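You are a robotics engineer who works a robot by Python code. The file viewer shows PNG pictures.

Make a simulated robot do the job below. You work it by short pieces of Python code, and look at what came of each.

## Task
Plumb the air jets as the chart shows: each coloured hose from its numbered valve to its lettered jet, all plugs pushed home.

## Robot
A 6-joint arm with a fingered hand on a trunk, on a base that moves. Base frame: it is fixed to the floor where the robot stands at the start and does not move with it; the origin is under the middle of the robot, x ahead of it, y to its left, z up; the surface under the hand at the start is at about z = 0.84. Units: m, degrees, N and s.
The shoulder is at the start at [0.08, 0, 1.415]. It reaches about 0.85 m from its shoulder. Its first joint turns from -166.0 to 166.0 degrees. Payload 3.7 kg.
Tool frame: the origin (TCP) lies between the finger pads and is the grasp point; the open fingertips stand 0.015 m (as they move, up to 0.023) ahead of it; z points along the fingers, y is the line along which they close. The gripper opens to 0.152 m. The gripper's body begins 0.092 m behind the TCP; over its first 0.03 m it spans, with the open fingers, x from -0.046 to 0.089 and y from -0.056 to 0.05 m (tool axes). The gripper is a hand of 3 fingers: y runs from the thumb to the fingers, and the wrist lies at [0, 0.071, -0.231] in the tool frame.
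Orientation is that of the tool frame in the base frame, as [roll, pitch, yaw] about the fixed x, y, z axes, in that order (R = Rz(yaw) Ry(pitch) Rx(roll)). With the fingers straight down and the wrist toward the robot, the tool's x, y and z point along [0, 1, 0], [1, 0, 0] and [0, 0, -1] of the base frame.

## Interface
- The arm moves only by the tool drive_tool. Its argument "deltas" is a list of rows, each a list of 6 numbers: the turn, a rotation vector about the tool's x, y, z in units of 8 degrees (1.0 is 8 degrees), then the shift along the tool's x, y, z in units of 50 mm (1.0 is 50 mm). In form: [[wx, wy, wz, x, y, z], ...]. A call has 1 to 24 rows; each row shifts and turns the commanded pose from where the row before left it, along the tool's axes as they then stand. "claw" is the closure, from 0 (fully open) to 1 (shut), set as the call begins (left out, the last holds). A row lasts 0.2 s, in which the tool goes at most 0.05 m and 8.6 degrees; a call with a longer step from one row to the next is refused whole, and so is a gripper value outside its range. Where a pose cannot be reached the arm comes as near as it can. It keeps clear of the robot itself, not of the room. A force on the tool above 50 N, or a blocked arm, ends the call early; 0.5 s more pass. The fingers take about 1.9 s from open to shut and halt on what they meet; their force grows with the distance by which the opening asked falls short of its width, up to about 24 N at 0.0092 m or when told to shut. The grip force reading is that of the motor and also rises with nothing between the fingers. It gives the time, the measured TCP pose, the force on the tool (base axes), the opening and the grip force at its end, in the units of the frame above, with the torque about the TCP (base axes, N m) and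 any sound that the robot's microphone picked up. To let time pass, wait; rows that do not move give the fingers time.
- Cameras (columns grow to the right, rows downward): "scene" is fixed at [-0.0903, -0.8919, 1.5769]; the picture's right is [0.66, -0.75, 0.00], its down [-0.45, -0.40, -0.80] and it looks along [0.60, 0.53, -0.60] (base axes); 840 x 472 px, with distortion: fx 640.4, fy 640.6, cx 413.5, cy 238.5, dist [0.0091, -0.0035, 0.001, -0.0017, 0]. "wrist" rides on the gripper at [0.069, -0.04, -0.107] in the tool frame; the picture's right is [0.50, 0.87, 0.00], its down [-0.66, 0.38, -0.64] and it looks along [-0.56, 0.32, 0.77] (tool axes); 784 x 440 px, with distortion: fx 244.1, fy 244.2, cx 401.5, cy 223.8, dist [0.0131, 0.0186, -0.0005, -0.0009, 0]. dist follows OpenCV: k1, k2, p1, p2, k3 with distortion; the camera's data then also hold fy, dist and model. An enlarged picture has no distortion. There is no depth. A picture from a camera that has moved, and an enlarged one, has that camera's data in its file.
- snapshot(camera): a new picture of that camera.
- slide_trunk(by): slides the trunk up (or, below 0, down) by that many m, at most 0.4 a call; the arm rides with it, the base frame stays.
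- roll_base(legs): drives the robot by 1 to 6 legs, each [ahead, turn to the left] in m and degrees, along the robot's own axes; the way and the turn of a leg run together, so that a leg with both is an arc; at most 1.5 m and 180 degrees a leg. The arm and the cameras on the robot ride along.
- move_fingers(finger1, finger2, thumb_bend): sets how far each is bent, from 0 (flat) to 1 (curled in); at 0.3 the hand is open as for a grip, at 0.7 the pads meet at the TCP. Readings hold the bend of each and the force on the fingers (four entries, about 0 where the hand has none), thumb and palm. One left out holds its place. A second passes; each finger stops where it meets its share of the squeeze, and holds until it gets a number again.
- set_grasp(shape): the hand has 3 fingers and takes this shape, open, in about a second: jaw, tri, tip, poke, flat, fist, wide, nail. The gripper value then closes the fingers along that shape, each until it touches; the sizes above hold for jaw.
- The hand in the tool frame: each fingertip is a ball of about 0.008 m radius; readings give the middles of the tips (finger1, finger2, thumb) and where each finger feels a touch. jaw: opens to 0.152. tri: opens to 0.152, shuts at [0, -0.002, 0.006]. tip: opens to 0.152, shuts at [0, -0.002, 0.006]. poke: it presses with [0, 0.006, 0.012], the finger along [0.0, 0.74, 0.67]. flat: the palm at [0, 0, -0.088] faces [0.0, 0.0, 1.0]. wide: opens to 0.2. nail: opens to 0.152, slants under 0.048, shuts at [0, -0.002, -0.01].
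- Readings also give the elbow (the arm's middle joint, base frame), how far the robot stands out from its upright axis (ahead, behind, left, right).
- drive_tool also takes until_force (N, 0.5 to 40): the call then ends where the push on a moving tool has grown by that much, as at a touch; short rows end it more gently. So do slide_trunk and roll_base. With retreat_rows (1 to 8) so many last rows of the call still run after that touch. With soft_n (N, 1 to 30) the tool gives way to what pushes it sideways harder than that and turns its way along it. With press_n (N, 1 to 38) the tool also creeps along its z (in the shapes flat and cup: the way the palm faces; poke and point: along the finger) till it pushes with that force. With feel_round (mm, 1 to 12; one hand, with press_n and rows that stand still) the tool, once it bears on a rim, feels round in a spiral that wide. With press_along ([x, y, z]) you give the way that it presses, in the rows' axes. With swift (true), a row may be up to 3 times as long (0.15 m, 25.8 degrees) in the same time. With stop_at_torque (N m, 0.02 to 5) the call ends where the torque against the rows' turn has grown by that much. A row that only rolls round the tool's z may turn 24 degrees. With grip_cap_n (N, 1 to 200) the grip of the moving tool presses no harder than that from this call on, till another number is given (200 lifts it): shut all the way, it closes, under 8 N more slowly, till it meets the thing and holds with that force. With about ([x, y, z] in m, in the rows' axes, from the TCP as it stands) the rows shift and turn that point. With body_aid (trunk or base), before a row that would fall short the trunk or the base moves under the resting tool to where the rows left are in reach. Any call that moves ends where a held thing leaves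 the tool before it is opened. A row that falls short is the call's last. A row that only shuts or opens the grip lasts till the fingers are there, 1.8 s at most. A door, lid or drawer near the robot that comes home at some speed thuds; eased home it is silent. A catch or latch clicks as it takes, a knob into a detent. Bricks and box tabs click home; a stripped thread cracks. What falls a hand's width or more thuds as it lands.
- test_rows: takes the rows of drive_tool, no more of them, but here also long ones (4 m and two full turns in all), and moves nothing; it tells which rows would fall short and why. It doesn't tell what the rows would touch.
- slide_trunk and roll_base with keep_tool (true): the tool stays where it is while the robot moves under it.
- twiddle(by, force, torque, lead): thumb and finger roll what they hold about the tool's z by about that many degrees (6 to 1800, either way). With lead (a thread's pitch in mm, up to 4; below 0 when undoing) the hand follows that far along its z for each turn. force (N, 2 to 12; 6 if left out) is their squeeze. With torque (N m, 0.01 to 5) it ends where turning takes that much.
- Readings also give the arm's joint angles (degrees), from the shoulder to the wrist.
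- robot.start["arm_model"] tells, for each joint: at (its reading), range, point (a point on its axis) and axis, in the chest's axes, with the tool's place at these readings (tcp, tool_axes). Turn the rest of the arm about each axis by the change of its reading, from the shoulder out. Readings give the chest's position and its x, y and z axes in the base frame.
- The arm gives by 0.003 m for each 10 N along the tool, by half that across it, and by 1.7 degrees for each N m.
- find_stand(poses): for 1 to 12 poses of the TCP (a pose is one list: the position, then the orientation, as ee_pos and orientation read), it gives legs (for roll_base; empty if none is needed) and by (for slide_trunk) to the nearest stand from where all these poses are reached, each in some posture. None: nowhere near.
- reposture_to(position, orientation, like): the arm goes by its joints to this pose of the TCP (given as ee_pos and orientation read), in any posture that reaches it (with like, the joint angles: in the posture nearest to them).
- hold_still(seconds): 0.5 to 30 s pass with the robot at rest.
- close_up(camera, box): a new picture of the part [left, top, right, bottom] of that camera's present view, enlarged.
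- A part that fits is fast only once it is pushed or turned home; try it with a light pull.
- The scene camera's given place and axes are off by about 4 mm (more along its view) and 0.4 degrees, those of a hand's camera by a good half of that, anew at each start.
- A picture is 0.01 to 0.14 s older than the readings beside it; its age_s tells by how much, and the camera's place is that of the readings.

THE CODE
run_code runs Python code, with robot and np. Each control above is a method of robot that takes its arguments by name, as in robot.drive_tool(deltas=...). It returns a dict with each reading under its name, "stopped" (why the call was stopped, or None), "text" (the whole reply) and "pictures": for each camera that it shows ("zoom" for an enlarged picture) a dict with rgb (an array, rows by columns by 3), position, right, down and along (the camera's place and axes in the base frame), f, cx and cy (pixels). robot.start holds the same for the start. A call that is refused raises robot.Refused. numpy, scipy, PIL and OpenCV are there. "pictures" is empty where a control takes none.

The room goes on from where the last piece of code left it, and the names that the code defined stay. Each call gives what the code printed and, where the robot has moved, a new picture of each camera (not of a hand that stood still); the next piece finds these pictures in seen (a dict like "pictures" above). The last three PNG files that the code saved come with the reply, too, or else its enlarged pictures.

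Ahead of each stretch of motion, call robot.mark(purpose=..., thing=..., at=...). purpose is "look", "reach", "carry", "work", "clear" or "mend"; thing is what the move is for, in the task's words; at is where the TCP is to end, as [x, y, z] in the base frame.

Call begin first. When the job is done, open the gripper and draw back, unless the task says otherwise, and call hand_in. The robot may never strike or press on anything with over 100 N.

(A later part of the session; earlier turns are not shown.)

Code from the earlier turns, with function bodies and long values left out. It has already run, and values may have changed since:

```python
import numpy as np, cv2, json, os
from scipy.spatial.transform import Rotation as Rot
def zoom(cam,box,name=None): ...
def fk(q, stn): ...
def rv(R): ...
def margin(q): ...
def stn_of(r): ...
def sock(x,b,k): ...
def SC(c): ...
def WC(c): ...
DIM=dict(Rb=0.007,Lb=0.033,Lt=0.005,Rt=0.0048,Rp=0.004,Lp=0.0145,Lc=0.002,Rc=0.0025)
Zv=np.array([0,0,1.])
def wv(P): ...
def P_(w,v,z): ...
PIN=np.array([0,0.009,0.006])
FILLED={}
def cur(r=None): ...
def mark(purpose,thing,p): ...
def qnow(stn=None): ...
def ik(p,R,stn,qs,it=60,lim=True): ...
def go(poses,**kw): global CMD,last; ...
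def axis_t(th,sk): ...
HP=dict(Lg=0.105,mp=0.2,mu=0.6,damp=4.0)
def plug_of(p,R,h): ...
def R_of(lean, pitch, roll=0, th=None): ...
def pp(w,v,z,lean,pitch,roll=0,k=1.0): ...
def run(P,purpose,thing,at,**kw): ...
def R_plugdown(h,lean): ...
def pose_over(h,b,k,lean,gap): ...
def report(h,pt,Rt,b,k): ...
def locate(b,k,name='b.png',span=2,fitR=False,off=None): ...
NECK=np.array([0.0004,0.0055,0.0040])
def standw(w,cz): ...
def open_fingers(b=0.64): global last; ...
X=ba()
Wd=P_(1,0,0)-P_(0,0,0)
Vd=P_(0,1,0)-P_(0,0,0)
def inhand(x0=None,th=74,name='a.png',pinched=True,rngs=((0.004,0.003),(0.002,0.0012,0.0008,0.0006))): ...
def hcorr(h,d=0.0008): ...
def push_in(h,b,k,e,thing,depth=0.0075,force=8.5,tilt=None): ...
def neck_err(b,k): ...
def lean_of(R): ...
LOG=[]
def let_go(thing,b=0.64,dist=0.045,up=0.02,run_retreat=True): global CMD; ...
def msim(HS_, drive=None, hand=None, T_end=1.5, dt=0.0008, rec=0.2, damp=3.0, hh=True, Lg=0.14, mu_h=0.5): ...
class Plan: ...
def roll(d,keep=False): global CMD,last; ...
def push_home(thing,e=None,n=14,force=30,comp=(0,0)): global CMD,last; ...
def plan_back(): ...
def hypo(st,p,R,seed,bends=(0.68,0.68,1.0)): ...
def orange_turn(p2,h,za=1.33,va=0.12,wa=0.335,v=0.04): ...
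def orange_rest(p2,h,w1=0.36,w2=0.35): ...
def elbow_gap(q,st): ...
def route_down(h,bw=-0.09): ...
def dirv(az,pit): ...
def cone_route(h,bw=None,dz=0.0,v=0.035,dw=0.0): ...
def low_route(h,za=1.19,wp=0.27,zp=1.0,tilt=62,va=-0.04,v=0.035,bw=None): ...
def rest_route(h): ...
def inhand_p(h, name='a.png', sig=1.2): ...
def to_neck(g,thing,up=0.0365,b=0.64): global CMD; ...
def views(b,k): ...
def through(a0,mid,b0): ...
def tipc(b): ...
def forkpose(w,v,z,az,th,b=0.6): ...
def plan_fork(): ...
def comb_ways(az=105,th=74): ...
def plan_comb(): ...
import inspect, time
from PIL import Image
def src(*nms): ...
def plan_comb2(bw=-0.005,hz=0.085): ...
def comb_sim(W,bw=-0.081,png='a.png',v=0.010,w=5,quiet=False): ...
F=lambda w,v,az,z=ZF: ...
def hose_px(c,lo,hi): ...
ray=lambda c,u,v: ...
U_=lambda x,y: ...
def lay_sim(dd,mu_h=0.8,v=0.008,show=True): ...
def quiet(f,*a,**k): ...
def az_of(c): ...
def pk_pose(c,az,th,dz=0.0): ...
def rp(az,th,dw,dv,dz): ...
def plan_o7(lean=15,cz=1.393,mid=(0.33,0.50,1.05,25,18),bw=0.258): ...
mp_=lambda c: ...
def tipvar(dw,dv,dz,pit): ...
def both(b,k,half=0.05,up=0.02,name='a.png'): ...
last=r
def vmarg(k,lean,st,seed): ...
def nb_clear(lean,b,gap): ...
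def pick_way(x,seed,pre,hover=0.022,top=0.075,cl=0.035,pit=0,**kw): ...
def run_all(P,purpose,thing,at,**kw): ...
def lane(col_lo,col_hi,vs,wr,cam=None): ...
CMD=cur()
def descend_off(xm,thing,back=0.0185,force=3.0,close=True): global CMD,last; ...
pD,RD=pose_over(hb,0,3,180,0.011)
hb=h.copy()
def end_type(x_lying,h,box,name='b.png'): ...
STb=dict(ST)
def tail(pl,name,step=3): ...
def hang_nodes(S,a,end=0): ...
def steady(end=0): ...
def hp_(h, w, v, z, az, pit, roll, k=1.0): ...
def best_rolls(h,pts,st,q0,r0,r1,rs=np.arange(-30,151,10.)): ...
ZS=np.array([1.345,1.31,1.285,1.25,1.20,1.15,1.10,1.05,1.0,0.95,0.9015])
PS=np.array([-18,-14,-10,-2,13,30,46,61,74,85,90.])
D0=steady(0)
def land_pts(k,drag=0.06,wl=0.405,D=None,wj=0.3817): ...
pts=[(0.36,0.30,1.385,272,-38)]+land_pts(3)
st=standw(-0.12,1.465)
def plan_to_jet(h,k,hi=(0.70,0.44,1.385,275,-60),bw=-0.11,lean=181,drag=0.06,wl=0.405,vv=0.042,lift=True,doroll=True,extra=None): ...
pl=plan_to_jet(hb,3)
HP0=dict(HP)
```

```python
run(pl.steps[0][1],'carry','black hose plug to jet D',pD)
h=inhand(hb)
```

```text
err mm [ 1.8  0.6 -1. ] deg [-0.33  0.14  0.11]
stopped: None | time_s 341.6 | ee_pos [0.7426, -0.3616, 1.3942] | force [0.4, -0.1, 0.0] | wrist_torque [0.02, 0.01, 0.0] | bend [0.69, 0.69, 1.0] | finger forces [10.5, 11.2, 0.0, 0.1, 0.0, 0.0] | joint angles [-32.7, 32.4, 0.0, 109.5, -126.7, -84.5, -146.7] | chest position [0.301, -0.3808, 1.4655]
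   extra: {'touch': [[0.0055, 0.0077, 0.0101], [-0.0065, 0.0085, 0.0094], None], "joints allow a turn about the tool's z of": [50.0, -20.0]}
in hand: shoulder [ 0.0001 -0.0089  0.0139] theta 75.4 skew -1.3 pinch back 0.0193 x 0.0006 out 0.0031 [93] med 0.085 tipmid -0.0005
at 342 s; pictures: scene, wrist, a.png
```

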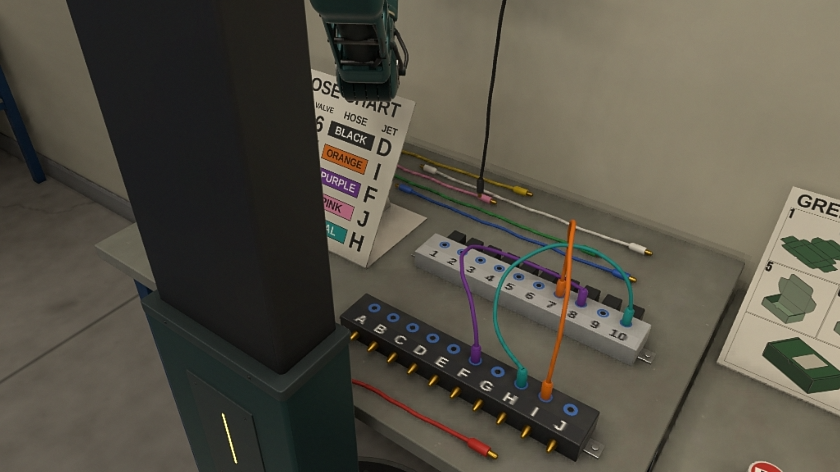

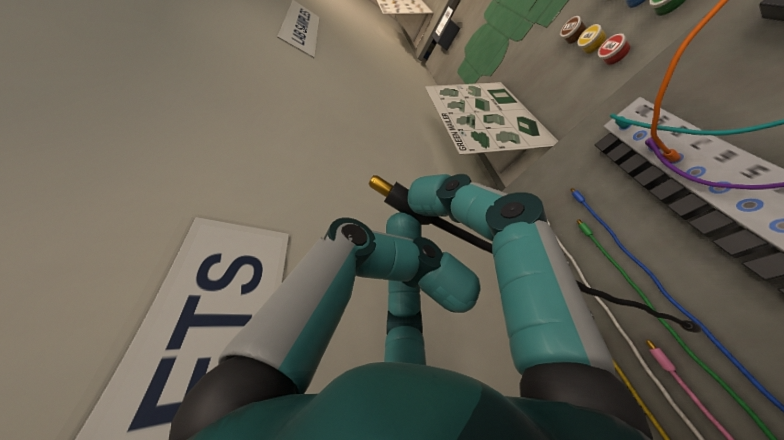

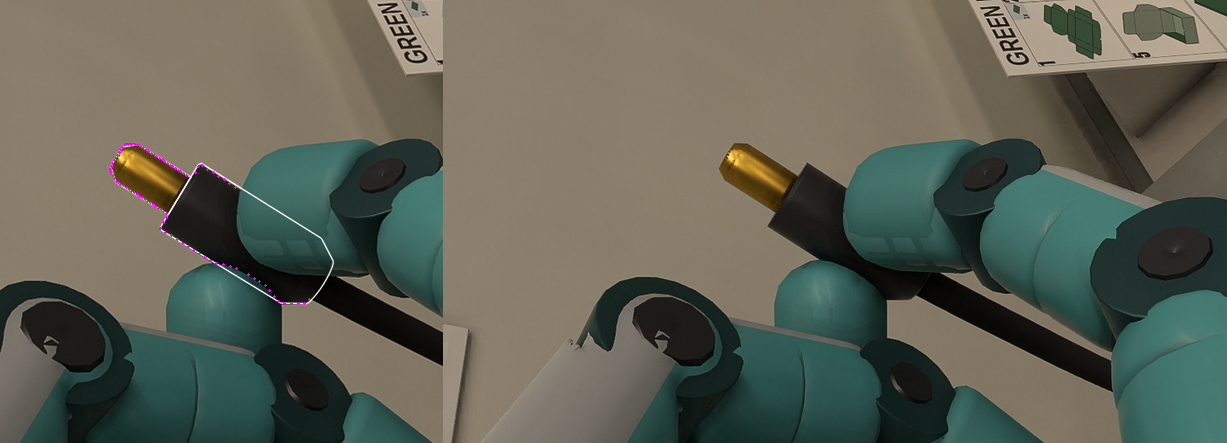

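```python
def tri(c1,u1,c2,u2):
    p1,d1=ray(c1,*u1); p2,d2=ray(c2,*u2); A=np.stack([d1,-d2],1); t=np.linalg.lstsq(A,p2-p1,rcond=None)[0]; a=p1+d1*t[0]; b=p2+d2*t[1]; return wv((a+b)/2),np.linalg.norm(a-b)
Lt,er=tri(SC(seen['scene']),(480,195),WC(seen['wrist']),(695,327)); print(Lt,er)
assert 0.888<Lt[2]<0.94 and 0.35<Lt[1]<0.45
d=-0.122-wv(np.array([*stn_of(last)[:2],0]))[0]; roll(d*0.972)
```

```text
[0.7179 0.3906 0.9049] 0.002003443138648441
stopped: None | time_s 347.1 | ee_pos [0.3645, -0.399, 1.3944] | force [-0.2, -0.1, -0.1] | finger forces [10.5, 11.2, 0.1, 0.0, 0.0, 0.0] | robot x, y, heading [-0.0736, -0.4198, 5.5] | chest position [-0.0779, -0.4172, 1.4647]
   extra: {'touch': [[0.0048, 0.0079, 0.01], [-0.0066, 0.0075, 0.0105], None]}
  base w,v [-0.1203  0.407 ] heading 5.4
at 347 s; pictures: scene, wrist
```

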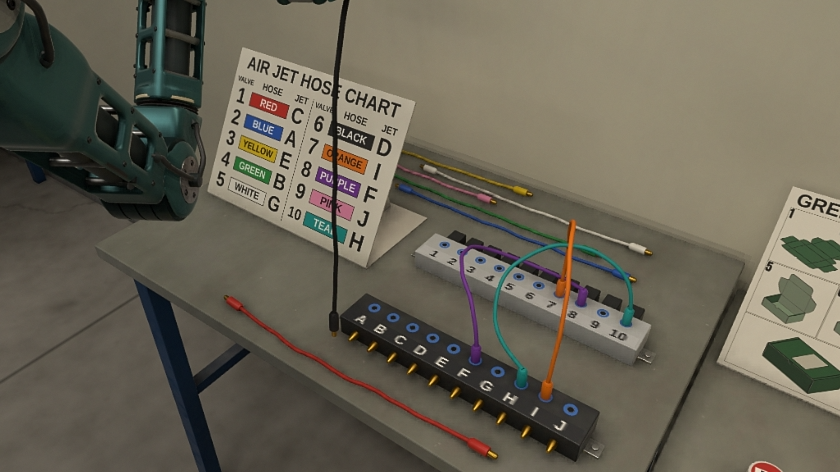

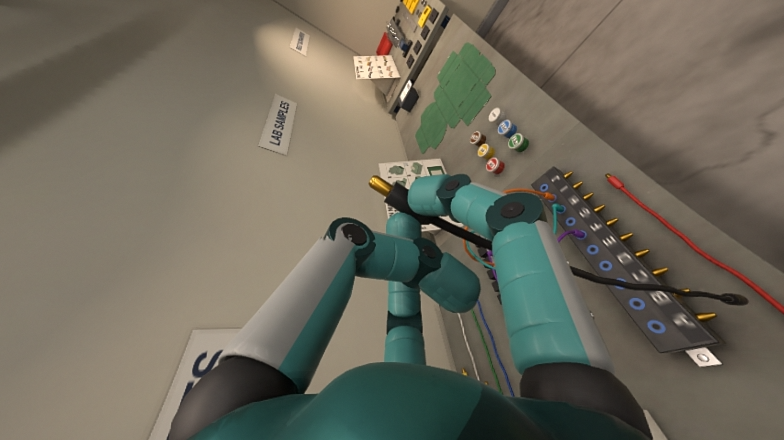

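```python
hb=h.copy()
def plan_land(h,k,lean=181,drag=0.06,wl=0.405,vv=0.042,part=(0,1)):
    pl=Plan([.69,.69,1]); ph,Rh=pose_over(h,0,k,lean,0.011); L_=land_pts(k,drag,wl); rl=[90,95,95,95,95,93,91,90,90,270-lean]
    if 0 in part: pl.arm([hp_(h,0.365,0.5*(0.44+L_[0][1]),1.385,272,-40,50),hp_(h,*L_[0],rl[0],k=0.8)],v=vv,w=8,sm=1.0)
    if 1 in part: pl.arm([hp_(h,*L_[i],rl[i],k=(0.6 if i==1 else 0.8 if i==2 else 1.0)) for i in range(1,len(L_))]+[(ph,Rh,0.5)],v=vv,w=8)
    return pl
pl=plan_land(hb,3); print(pl.ok, min(elbow_gap(f[3],f[4]) for f in pl.fr))
S1,a1=plug_of(*cur(),hb); Qh=quiet(msim,{'black':(hang_nodes(S1,a1),(0,0))},('black',0,[(0,S1,a1),(1,S1,a1)]),T_end=2,damp=8)[0][0]['black']
for damp in (0.5,1.5,4):
    f_,_=quiet(pl.sim,{'black':(Qh,(0,0))},'black',0,hb,damp=damp); print(damp,np.round(f_['black'][-3],3),[round(az_of(c)) for c in pl.rec['black'][-30:-8:2]], 'max w %.3f'%max(c[-1,0] for c in pl.rec['black']))
tail(pl,'black',2)
```

```text
rows 16 ikerr 0.0000 margin 13 (15, [-61, 34, 86, -115, -102, -47]) max dq 9 end [-61, 34, 86, -115, -102, -47] {}
rows 20 ikerr 0.0000 margin 12 (1, [-59, 28, 88, -113, -103, -38]) max dq 13 end [28, -9, 88, 23, -51, -39] {'jets': (0.0226, 'f3.0', 19), 'nozzles': (0.0225, 'f3.0', 19)}
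True 0.08770839077609832
0.5 [0.402 0.14  0.846] [264, 92, 90, 86, 86, 86, 86, 86, 86, 87, 87] max w 0.410
1.5 [0.401 0.14  0.846] [272, 92, 91, 88, 87, 87, 86, 86, 86, 87, 87] max w 0.408
4 [0.4   0.14  0.846] [68, 91, 90, 89, 88, 87, 87, 87, 86, 87, 87] max w 0.406
  0.0 rear [0.316 0.401 0.941] az 98 pitch 90
  0.4 rear [0.319 0.39  0.94 ] az 254 pitch 87
  0.8 rear [0.334 0.338 0.939] az 256 pitch 86
  1.2 rear [0.349 0.275 0.939] az 261 pitch 87
  1.6 rear [0.359 0.221 0.938] az 258 pitch 87
  2.0 rear [0.371 0.169 0.934] az 252 pitch 87
  2.4 rear [0.385 0.12  0.929] az 257 pitch 87
  2.8 rear [0.397 0.071 0.925] az 261 pitch 87
  3.2 rear [0.404 0.03  0.923] az 261 pitch 89
  3.6 rear [0.406 0.019 0.925] az 83 pitch 89
  4.0 rear [0.405 0.027 0.909] az 93 pitch 87
  4.4 rear [0.405 0.053 0.886] az 91 pitch 84
  4.8 rear [0.405 0.085 0.866] az 90 pitch 32
  5.2 rear [0.404 0.093 0.853] az 88 pitch 13
  5.6 rear [0.403 0.101 0.849] az 87 pitch 8
  6.0 rear [0.402 0.109 0.849] az 87 pitch 8
  6.4 rear [0.402 0.118 0.849] az 87 pitch 8
  6.8 rear [0.401 0.126 0.849] az 86 pitch 7
  7.2 rear [0.401 0.134 0.846] az 87 pitch 0
  7.6 rear [0.4   0.139 0.846] az 87 pitch 0
  8.0 rear [0.4   0.14  0.846] az 87 pitch 0
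  8.4 rear [0.4   0.14  0.846] az 87 pitch 0
  8.8 rear [0.4   0.14  0.846] az 87 pitch 0
  9.2 rear [0.4   0.14  0.846] az 87 pitch 0
  9.6 rear [0.4   0.14  0.846] az 87 pitch 0
at 347 s; pictures: a.png
```

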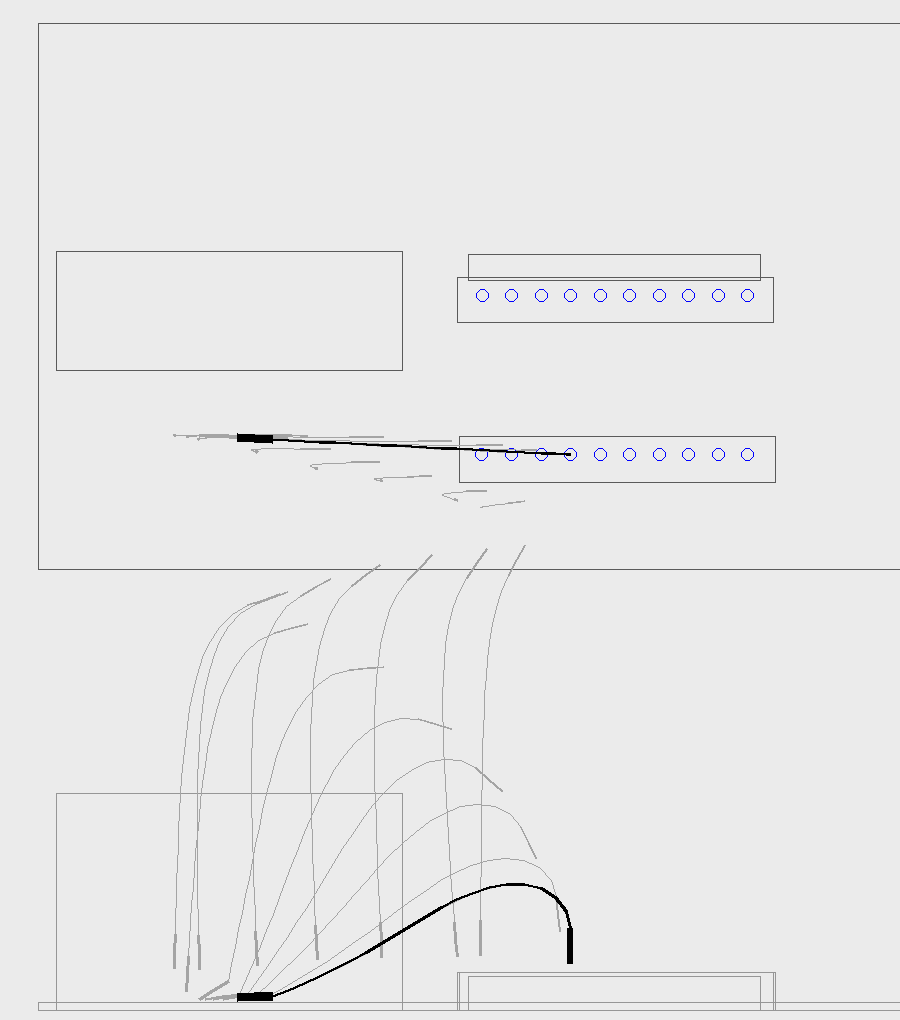

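```python
run(pl.steps[0][1],'carry','black hose plug to jet D',pD)
ims=[]
for i in range(3):
    ims.append(robot.snapshot(camera='scene')['pictures']['scene']['rgb'][100:300,150:330]); time.sleep(0.3)
Image.fromarray(np.hstack(ims)).resize((1080,400)).save('a.png'); h=inhand(hb,name='b.png')
```

```text
err mm [0.1 1.5 0.5] deg [-0.12  0.15  0.11]
stopped: None | time_s 353.6 | ee_pos [0.4047, -0.0831, 1.3419] | force [-0.6, -0.7, -0.6] | wrist_torque [-0.03, 0.03, 0.04] | bend [0.69, 0.69, 1.0] | finger forces [11.7, 11.8, 0.0, 0.0, 0.1, 0.0] | joint angles [-61.2, 33.6, 0.0, 86.8, -115.1, -102.1, -47.0] | chest position [-0.0752, -0.4169, 1.4644]
   extra: {'touch': [[0.0051, 0.008, 0.0101], [-0.0058, 0.0069, 0.0091], None], "joints allow a turn about the tool's z of": [50.0, -120.0]}
in hand: shoulder [-0.0007 -0.0089  0.0139] theta 75.0 skew -3.9 pinch back 0.0193 x 0.0006 out 0.0030 [93] med 0.065 tipmid -0.0005
at 355 s; pictures: scene, wrist, a.png, b.png
```

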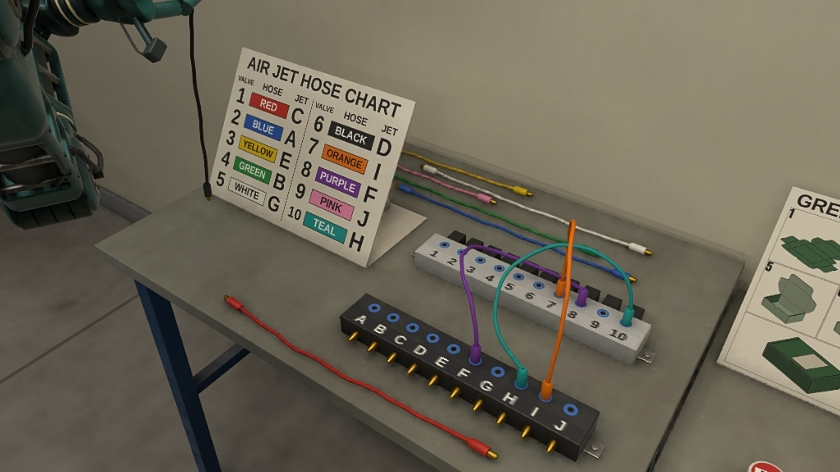

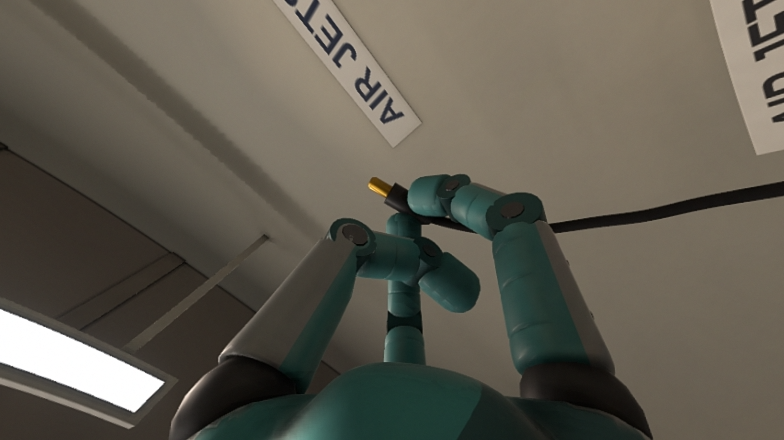

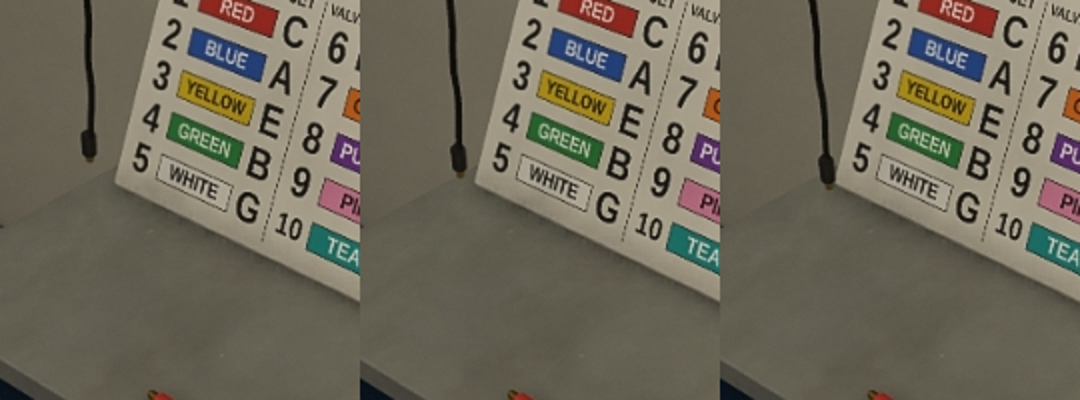

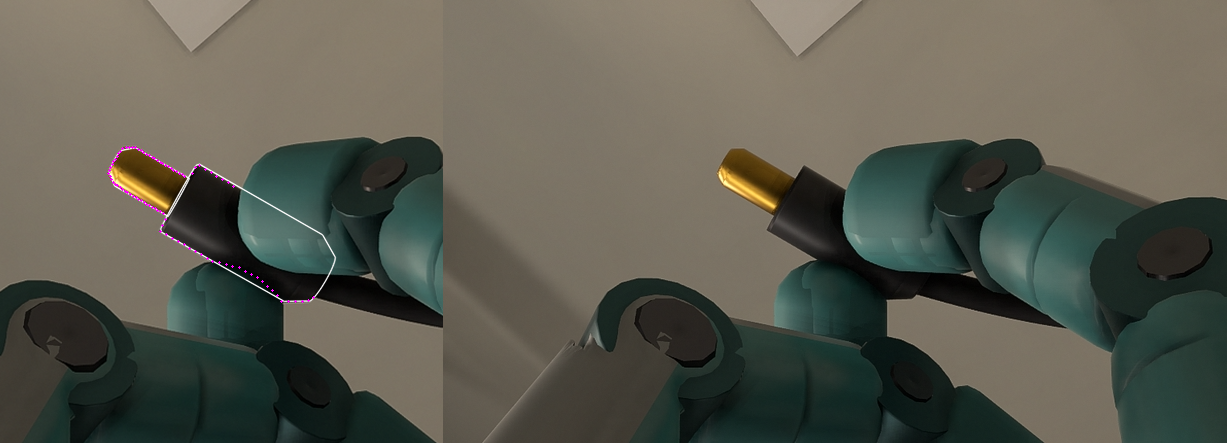

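```python
hb=h.copy(); pl=plan_land(hb,3,part=(1,)); assert pl.ok
run(pl.steps[0][1],'carry','black hose plug to jet D',pose_over(hb,0,3,181,0.011)[0])
h1=inhand(hb); pt,Rt=locate(0,3); e=report(hcorr(h1),pt,Rt,0,3)
```

```text
rows 21 ikerr 0.0000 margin 12 (1, [-60, 29, 88, -114, -103, -38]) max dq 12 end [29, -9, 89, 24, -53, -38] {'jets': (0.0229, 'f3.0', 20), 'nozzles': (0.023, 'f3.0', 20)}
  err mm [ 1.2  1.1 -1.4] deg [0.09 0.09 0.26]
stopped: None | time_s 363.1 | ee_pos [0.4224, -0.4714, 0.9124] | force [0.7, 0.1, -0.2] | wrist_torque [-0.02, -0.02, -0.01] | bend [0.69, 0.69, 1.0] | finger forces [12.6, 12.3, 0.1, 0.0, 0.0, 0.1] | joint angles [28.3, -8.6, 0.0, 88.0, 24.4, -52.0, -38.0] | chest position [-0.0744, -0.4168, 1.4645]
   extra: {'touch': [[0.0059, 0.0074, 0.0095], [-0.006, 0.0075, 0.0098], None], "joints allow a turn about the tool's z of": [190.0, -130.0]}
in hand: shoulder [-0.0018 -0.0089  0.0148] theta 74.0 skew -7.1 pinch back 0.0197 x 0.0006 out 0.0035 [92] med 0.110 tipmid -0.0005
locate: n [35, 40, 40, 19] med px 0.07 tool - reading mm (w,v,z) [ 1.1 -0.4  0.9] deg [ 0.03  0.18 -0.16] dR -0.00008
pin tip - socket (w,v,z) mm [ 2.6 -0.1 10.2] tilt (w,v) deg [0.8 3. ]
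at 364 s; pictures: scene, wrist, a.png, b.png
```

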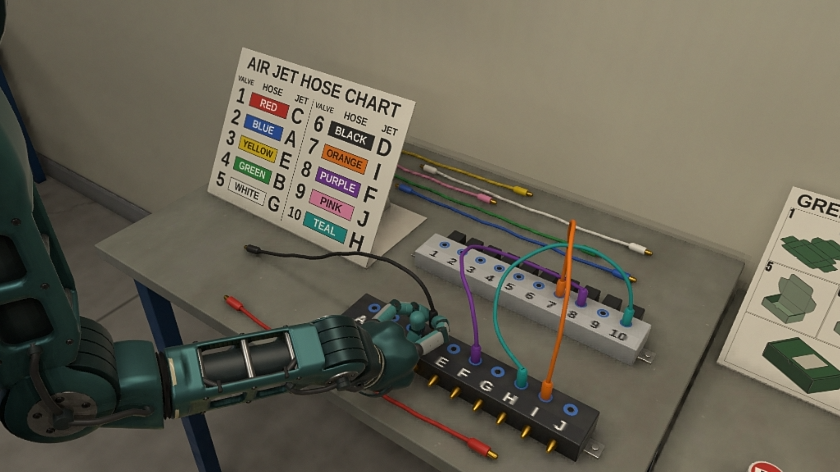

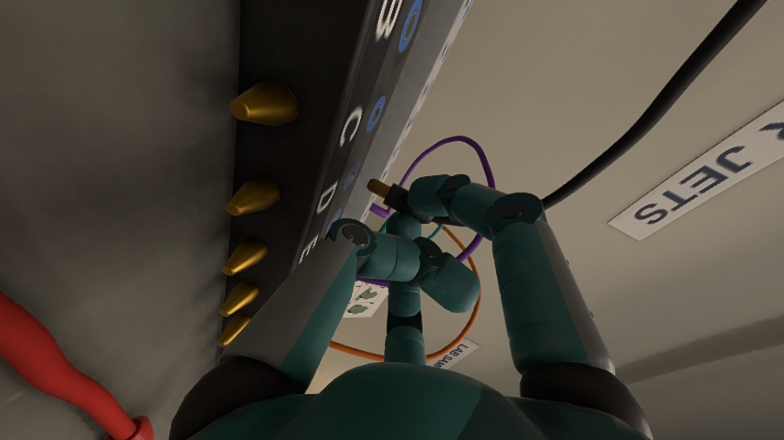

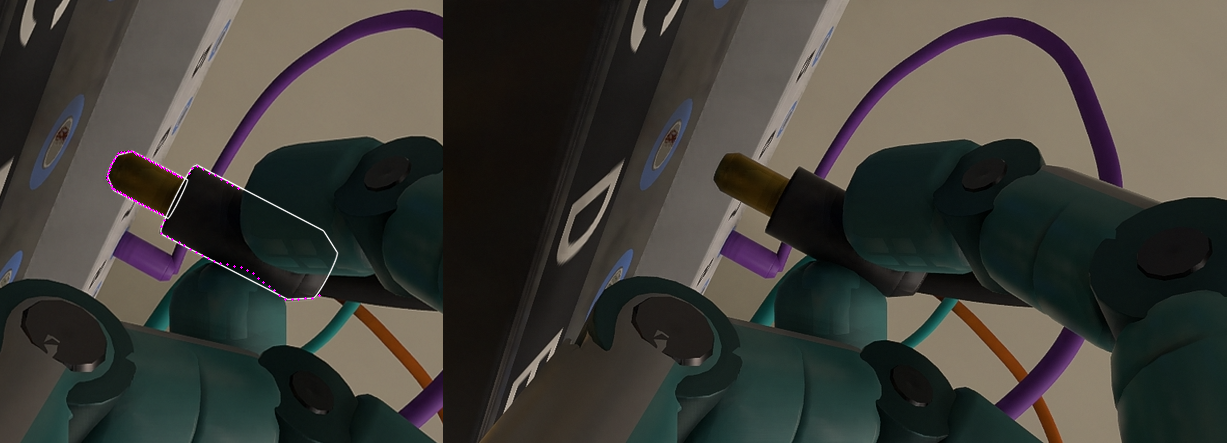

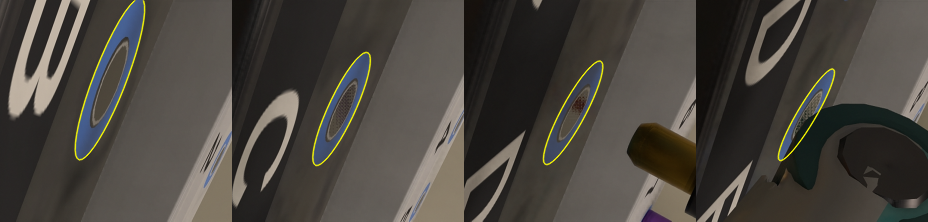

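```python
def centre2(g,b,k,e,Rt,thing,gap=0.0035,tk=0.9,name='a.png',refit=True):
    p,R=CMD; a=Rt@axis_t(g[3],g[4]); rot=np.cross(a,-Zv)*tk
    if np.linalg.norm(rot)<np.radians(1.5): rot=rot*0
    t_=g[:3]+axis_t(g[3],g[4])*DIM['Lp']; d=-(Wd*e[0]+Vd*e[1]); dz=gap-e[2]; n=max(2,int(np.ceil(-dz/0.004))); P=[]
    for i in range(n):
        s=min(1,(i+1)/(n-0.5)); R_=Rot.from_rotvec(rot*s).as_matrix()@R; P.append((p+R@t_+d*s+[0,0,dz*(i+1)/n]-R_@t_,R_))
    mark('carry',thing,p+d+[0,0,-e[2]-0.013]); go(P,until_force=5)
    pt,Rt=locate(b,k)
    if refit: g=hcorr(inhand_p(hcorr(g,-0.0008),name=name))
    return report(g,pt,Rt,b,k),pt,Rt,g
g=hcorr(h1); e,pt,Rt,g=centre2(g,0,3,e,Rt,'black hose plug into jet D')
```

```text
err mm [ 1.5  2.3 -1.5] deg [ 0.29  0.12 -0.08]
stopped: None | time_s 364.6 | ee_pos [0.4206, -0.4718, 0.9058] | force [-0.9, 0.0, -0.9] | wrist_torque [-0.01, -0.03, -0.02] | bend [0.69, 0.69, 1.0] | finger forces [13.3, 12.4, 0.0, 0.0, 0.1, 0.1] | joint angles [30.1, -7.8, 0.0, 86.4, 27.3, -54.0, -39.7] | chest position [-0.0745, -0.4167, 1.4645]
   extra: {'touch': [[0.0056, 0.008, 0.0101], [-0.0057, 0.0081, 0.0098], None], "joints allow a turn about the tool's z of": [190.0, -130.0]}
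locate: n [37, 40, 36, 13] med px 0.08 tool - reading mm (w,v,z) [0.4 0.9 1.4] deg [0.16 0.06 0.08] dR -0.00007
in hand: shoulder [-0.0018 -0.009   0.0144] theta 74.1 skew -7.4 back 0.0197 out 0.0032 [92] med 0.128
pin tip - socket (w,v,z) mm [-0.5  0.1  4. ] tilt (w,v) deg [0.  0.3]
at 365 s; pictures: scene, wrist, b.png, a.png
```

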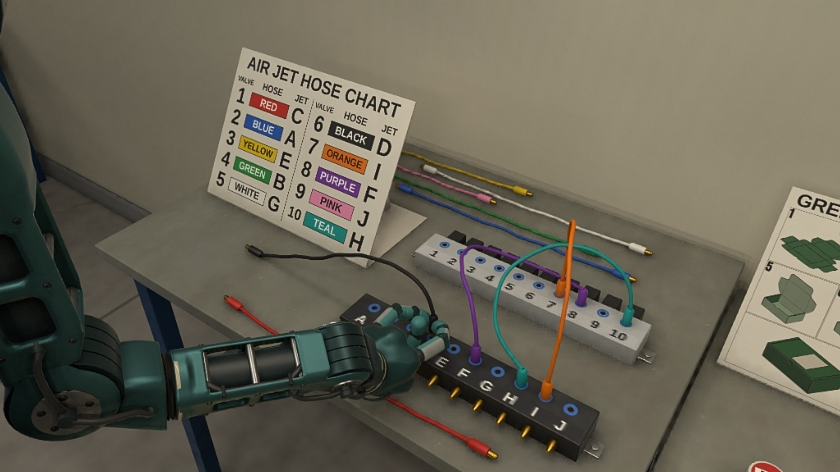

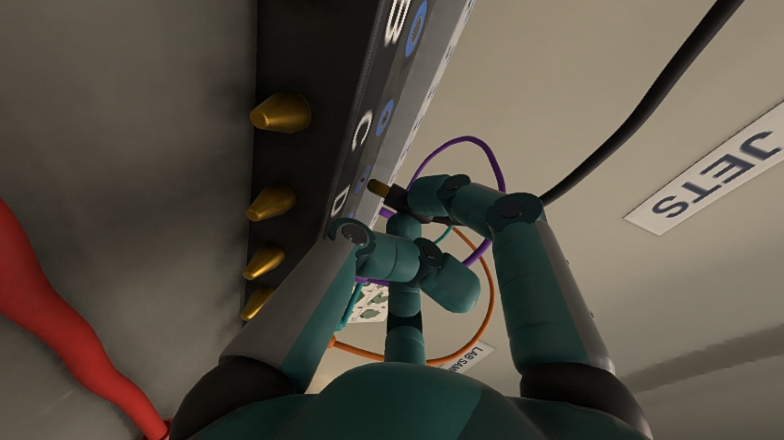

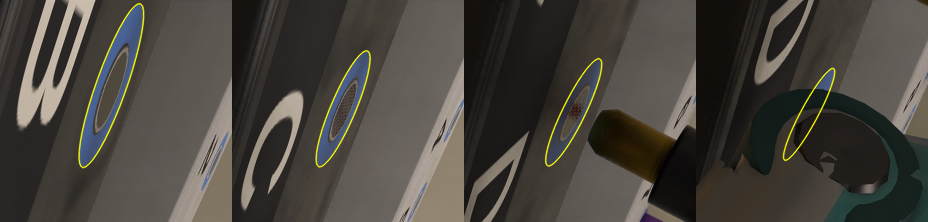

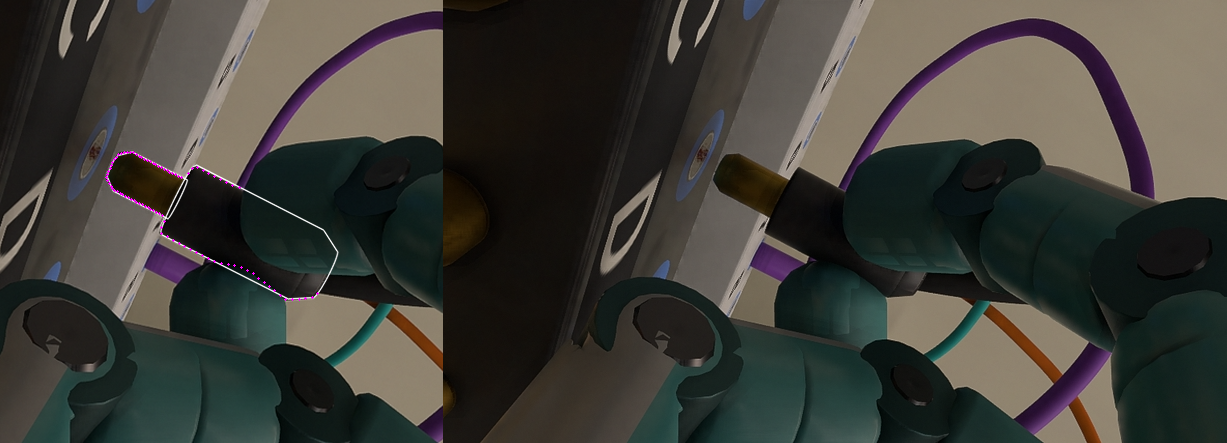

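```python
push_in(g,0,3,e,'black hose plug into jet D',depth=0.0105,force=7.5)
pt,Rt=locate(0,3); h1=inhand_p(hcorr(g,-0.0008)); e=report(hcorr(h1),pt,Rt,0,3)
```

```text
err mm [-1.2  1.2  1.8] deg [ 0.22 -0.19  0.09]
stopped: None | time_s 367.4 | ee_pos [0.4184, -0.4728, 0.8947] | force [-0.6, 0.4, 4.6] | wrist_torque [0.0, -0.04, 0.05] | bend [0.7, 0.69, 1.0] | finger forces [11.0, 10.5, 0.0, 0.0, 0.1, 0.1] | joint angles [30.1, -7.2, 0.0, 83.0, 28.4, -51.3, -41.6] | chest position [-0.0759, -0.4185, 1.4659]
   extra: {'touch': [[0.005, 0.0085, 0.0076], [-0.0063, 0.0079, 0.0093], None], "joints allow a turn about the tool's z of": [130.0, -130.0]}
  went down mm 11.1 => depth about 7.1
locate: n [40, 40, 12, 10] med px 0.09 tool - reading mm (w,v,z) [ 2.  -0.1  1.6] deg [ 0.09  0.15 -0.15] dR -0.00007
in hand: shoulder [-0.0016 -0.0084  0.0145] theta 73.8 skew -7.0 back 0.0192 out 0.0033 [59] med 0.142
pin tip - socket (w,v,z) mm [-0.8 -0.3 -6.4] tilt (w,v) deg [0.5 0.1]
at 367 s; pictures: scene, wrist, b.png, a.png
```

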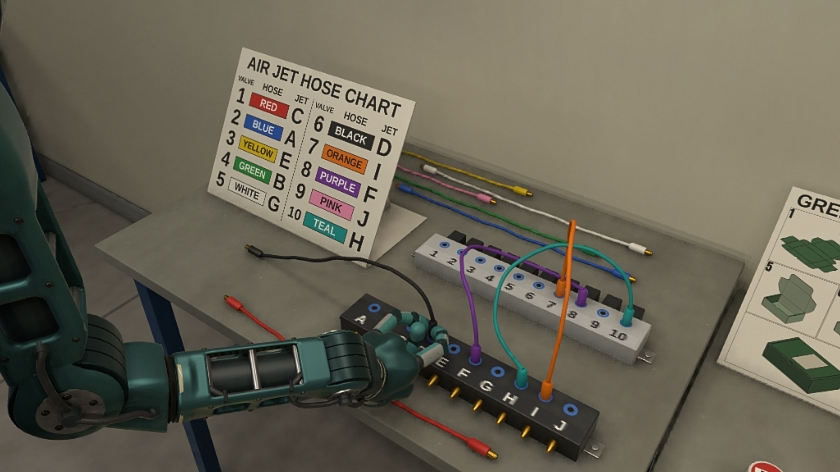

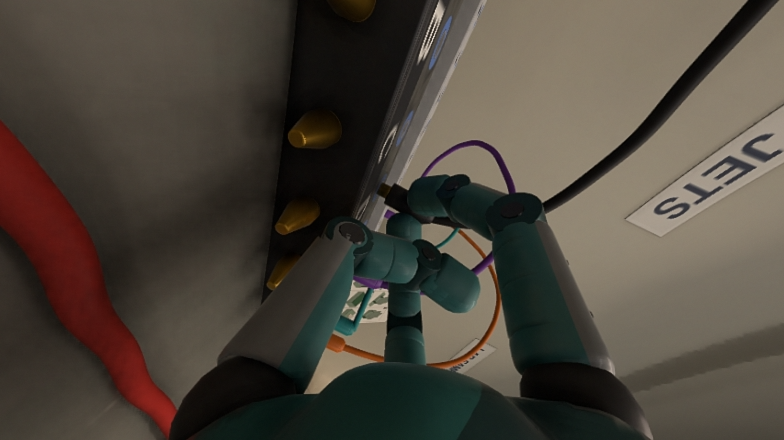

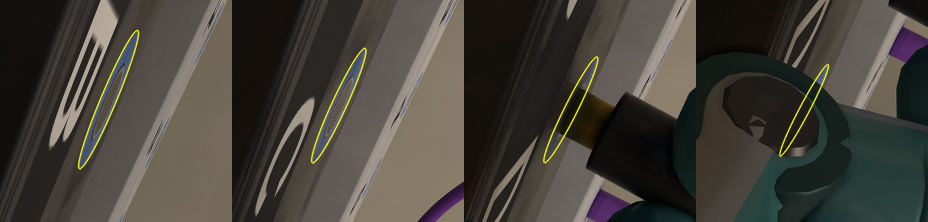

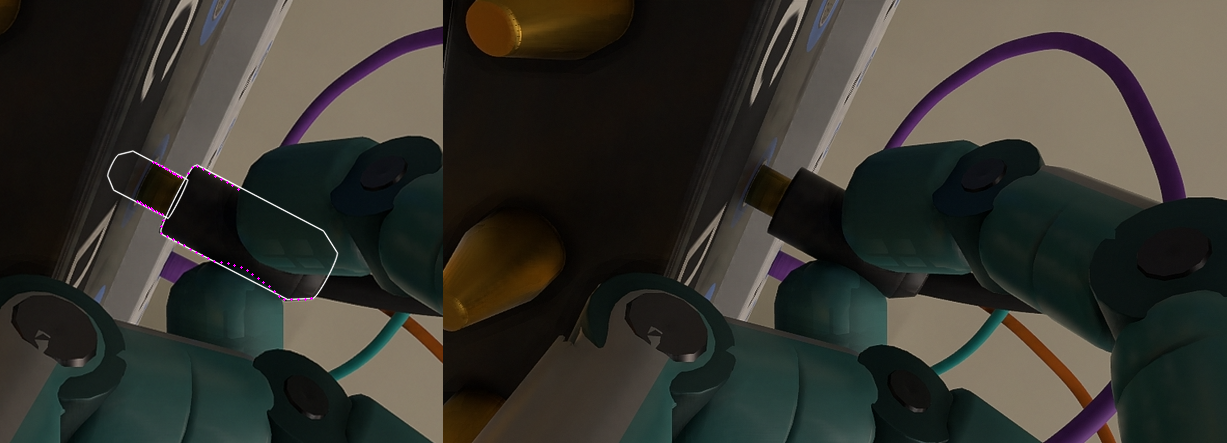

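```python
def to_neck2(b,k,pt,Rt,thing,depth,lean=None,bend=0.645):
    global CMD
    p0,R0=cur(); off=pt-p0; Rof=Rt@R0.T; lean=lean_of(Rt) if lean is None else lean
    Rn=R_plugdown(np.array([0,0,0,74,0.]),lean); zt=0.0425+(0.0063-depth); pn=sock(X,b,k)+[0,0,zt]-Rn@NECK
    mark('reach',thing,pn); F=last['force'][2]
    if F>3: p,R=CMD; go([(p+[0,0,min(0.00042*F,0.004)],R)])
    open_fingers(bend); CMD=cur(); p,R=CMD; Rg=Rof.T@Rn; pg=pn-off; c0=p+R@NECK; d=pg+Rg@NECK-c0; w_=rv(Rg@R.T); P=[]
    print('  shift (w,v,z) mm',np.round(wv(d)*1000,1),'turn %.1f'%np.degrees(np.linalg.norm(w_)))
    for sx,sz in ((0.5,0.35),(0.95,0.75),(1,1)):
        R_=Rot.from_rotvec(w_*sz).as_matrix()@R; P.append((c0+d*np.array([sx,sx,sz])-R_@NECK,R_))
    go(P); return neck_err(b,k)
e=to_neck2(0,3,pt,Rt,'black hose plug in jet D',0.0064); views(0,3)
```

```text
err mm [-1.2  1.2 -0. ] deg [0.3  0.02 0.11]
stopped: None | time_s 367.8 | ee_pos [0.4184, -0.4728, 0.8948] | force [0.7, 0.4, 1.4] | wrist_torque [-0.02, 0.02, 0.03] | bend [0.7, 0.69, 1.0] | finger forces [11.7, 11.1, 0.0, 0.0, 0.0, 0.1] | joint angles [30.1, -7.3, 0.0, 83.3, 28.3, -51.6, -41.4] | chest position [-0.0754, -0.4185, 1.4658]
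   extra: {'touch': [[0.0047, 0.0073, 0.0091], [-0.0061, 0.0082, 0.0106], None], "joints allow a turn about the tool's z of": [130.0, -130.0]}
stopped: None | time_s 369.1 | ee_pos [0.4184, -0.4728, 0.8946] | force [-0.2, 0.7, 0.5] | bend [0.64, 0.64, 1.0] | finger forces [0.0, 0.0, 0.0, 0.1, 0.0, 0.0]
   extra: {'mean force': [0.08, 0.07, 0.22]}
  shift (w,v,z) mm [ 6.6 -0.1 19.6] turn 7.3
  err mm [0.5 1.3 1.4] deg [-0.18 -0.09 -0.21]
stopped: None | time_s 370.0 | ee_pos [0.4255, -0.4715, 0.9156] | force [-0.7, 0.1, 0.3] | wrist_torque [-0.02, 0.0, -0.01] | bend [0.64, 0.64, 1.0] | finger forces [0.0, 0.0, 0.0, 0.0, 0.0, 0.0] | joint angles [27.3, -8.3, 0.0, 89.0, 20.2, -51.9, -38.0] | chest position [-0.076, -0.4169, 1.4657]
   extra: {"joints allow a turn about the tool's z of": [200.0, -120.0]}
locate: n [34, 40, 28, 34] med px 0.07 tool - reading mm (w,v,z) [ 0.6  0.5 -0.3] deg [0.09 0.22 0.07] dR -0.00007
NECK - socket mm [-0.8 -0.6 41.9]
at 370 s; pictures: scene, wrist, b.png, a.png
```

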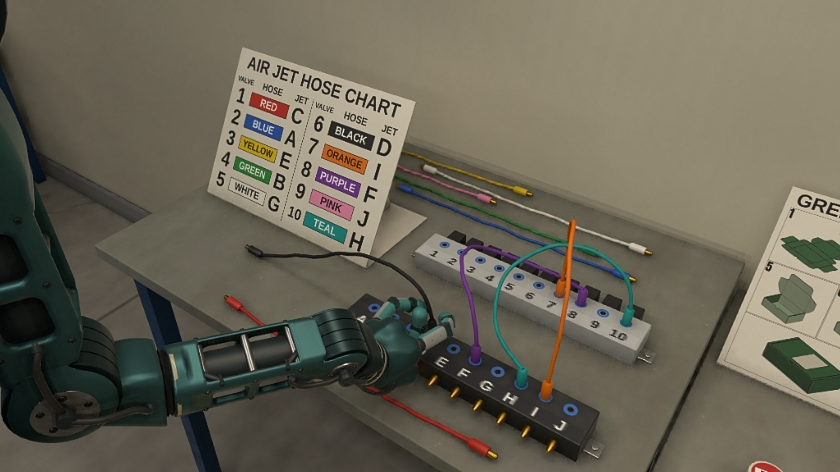

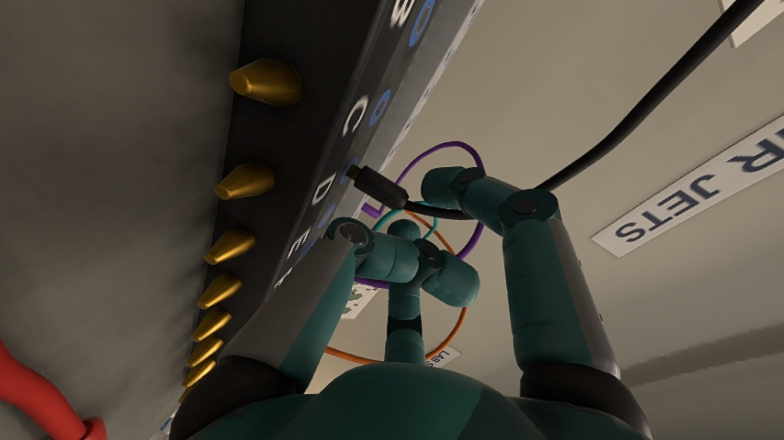

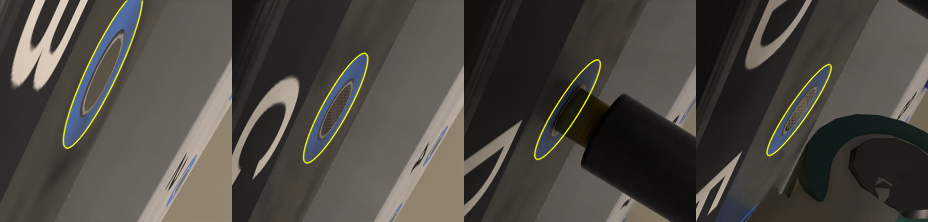

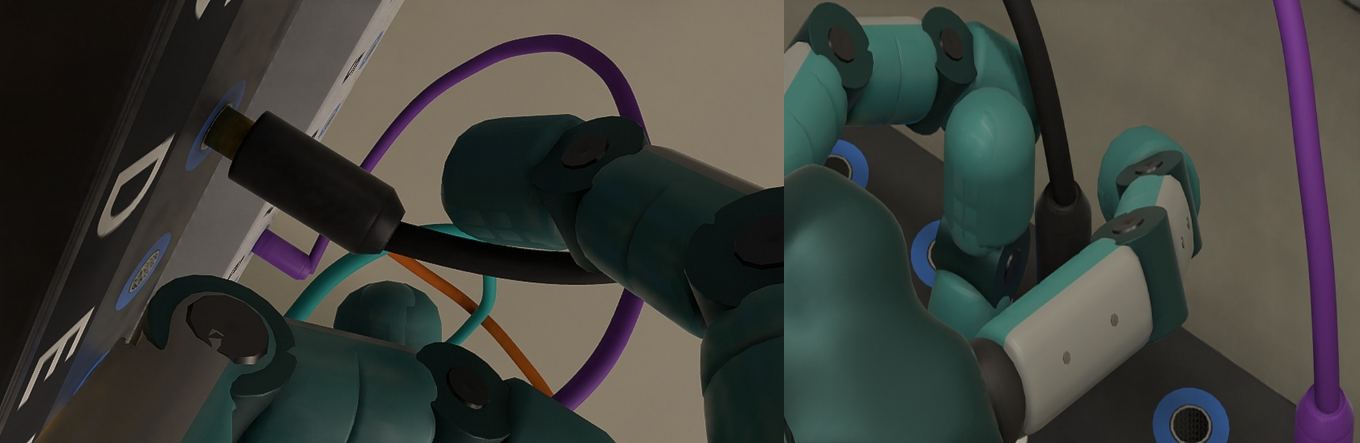

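```python
for l in LOG: print(np.round(l['d']*1000,1),np.round(l['dp']*1000,1),np.round(l['dq'],2),np.round(l['q']),l['F'],bool(l['stopped']))
def jac(q,st):
    pp_,RR,pts,axs=fk(q,st); return np.cross(axs,pp_-pts).T,axs.T
for nm,q_,st_ in (('now',qnow(),stn_of(last)),('jetI',np.array([59,14,0,60,35,-60,-80.]),standw(-0.081,1.464)),('v7',np.array([19.6,36,0,39,-18.5,-103,145.]),standw(0.261,1.394))):
    Jv,Jw=jac(q_,st_); tau=Jv.T@np.array([0,0,1.]); print(nm,'tau',np.round(tau,3)); print(np.round(wv((Jv*tau).T)*1000,1))
```

```text
[-3.   4.5 -8. ] [-1.8  3.3 -0.8] [ 0.42 -0.7   0.    0.02  0.59  0.66 -1.02] [ 85.  -5.   0.  81.  37. -78. -93.] [3.93, -0.1, 19.48] False
[ 1.6  1.2 -7. ] [ 2.2 -0.2 -9.3] [-0.82  0.72  0.   -2.84  0.25  2.11 -0.74] [ 84.  -4.   0.  78.  38. -76. -94.] [3.49, -0.5, 23.76] False
now tau [0.    0.415 0.43  0.098 0.16  0.001]
[[ -0.    0.    0. ]
 [202.1 106.1 172.1]
 [ 78.9  41.4 184.5]
 [  5.9  -8.    9.5]
 [ 17.2  21.3  25.8]
 [  0.    0.    0. ]]
jetI tau [0.    0.452 0.335 0.174 0.048 0.005]
[[ -0.    0.    0. ]
 [126.6 217.6 204.3]
 [ 39.5  67.9 112.5]
 [ 19.1  -1.   30.4]
 [  2.   10.2   2.3]
 [  0.    0.5   0. ]]
v7 tau [ 0.     0.308  0.079 -0.111 -0.166  0.001]
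[[ -0.    0.    0. ]
 [141.4  52.6  94.6]
 [ 17.3   6.4   6.2]
 [ -3.6  18.9  12.2]
 [-22.8 -15.5  27.5]
 [ -0.   -0.1   0. ]]
at 370 s; pictures: none, as the robot has not moved
```

```python
push_home('black hose plug in jet D',e,n=15,force=30,comp=(-0.12,-0.12)); views(0,3)
```

```text
stopped: None | time_s 371.2 | ee_pos [0.4272, -0.4723, 0.9143] | force [0.8, 0.4, 1.6] | bend [0.71, 0.71, 1.0] | finger forces [0.5, 0.6, 0.0, 0.1, 0.0, 0.0]
   extra: {'mean force': [0.88, -0.51, 0.65], 'touch': [[0.004, -0.0007, 0.0034], [-0.0038, -0.0018, 0.0037], None]}
  err mm [ 7.8 -1.7 18.3] deg [-0.38 -2.43 -0.69]
stopped: stopped in row 15: the force on the tool changed by as much as was asked; the commanded pose now lies on the row's line, as far along as the tool got | time_s 375.0 | ee_pos [0.4303, -0.4722, 0.9035] | force [-1.9, -0.6, 7.2] | wrist_torque [-0.04, 0.02, 0.02] | bend [0.7, 0.7, 1.0] | finger forces [10.8, 9.6, 0.0, 0.1, 0.1, 0.0] | joint angles [27.0, -7.1, 0.0, 83.3, 22.8, -45.4, -40.8] | chest position [-0.0779, -0.4158, 1.4652]
   extra: {'touch': [[0.0053, 0.0029, 0.0034], [-0.0057, 0.0026, 0.0035], None], "joints allow a turn about the tool's z of": [130.0, -120.0], 'heard': 'snap', 'stopped in row 15': "the force on the tool changed by as much as was asked; the commanded pose now lies on the row's line, as far along as the tool got"}
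SOUND: ['heard: snap']
at 375 s; pictures: scene, wrist, a.png
```

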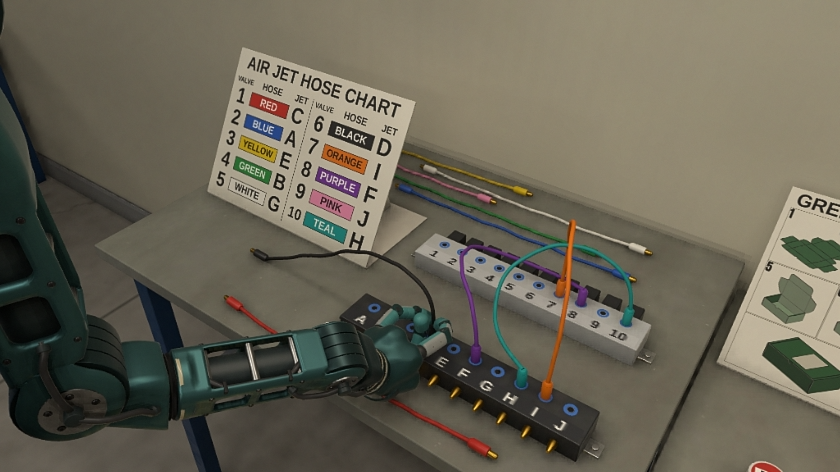

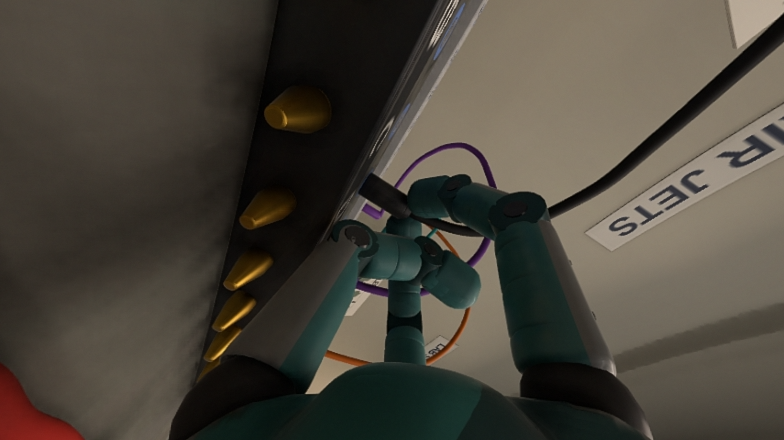

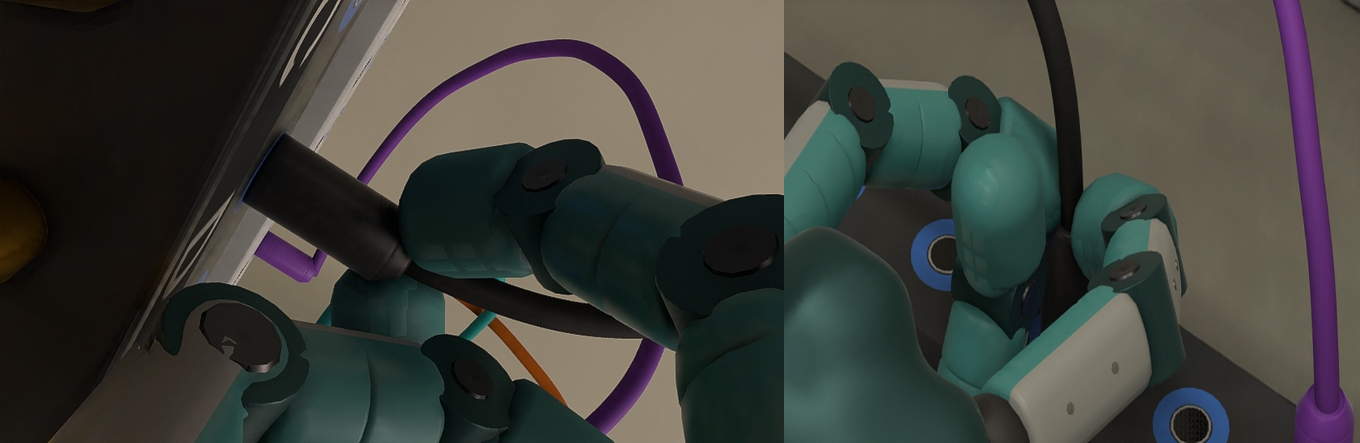

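```python
let_go('black hose plug in jet D',run_retreat=False); FILLED[(0,3)]='black'
z=SC(zoom('scene',(225,225,305,285),'b.png'))
```

```text
err mm [ 0.  -0.5 -3.5] deg [0.04 0.51 0.39]
stopped: None | time_s 375.9 | ee_pos [0.4303, -0.4727, 0.904] | force [-0.2, -0.1, -0.2] | wrist_torque [-0.01, 0.03, 0.0] | bend [0.7, 0.7, 1.0] | finger forces [9.0, 7.7, 0.0, 0.1, 0.0, 0.0] | joint angles [27.1, -7.4, 0.0, 84.3, 22.3, -46.5, -40.4] | chest position [-0.0751, -0.4175, 1.4656]
   extra: {'touch': [[0.005, 0.0031, 0.0033], [-0.0047, 0.0028, 0.0033], None], "joints allow a turn about the tool's z of": [140.0, -120.0]}
stopped: None | time_s 377.1 | ee_pos [0.4305, -0.4736, 0.904] | force [0.9, 0.5, -0.8] | bend [0.64, 0.64, 0.99] | finger forces [0.0, 0.0, 0.1, 0.0, 0.0, 0.1]
   extra: {'mean force': [0.03, -0.08, 0.09]}
at 377 s; pictures: scene, wrist, b.png
```

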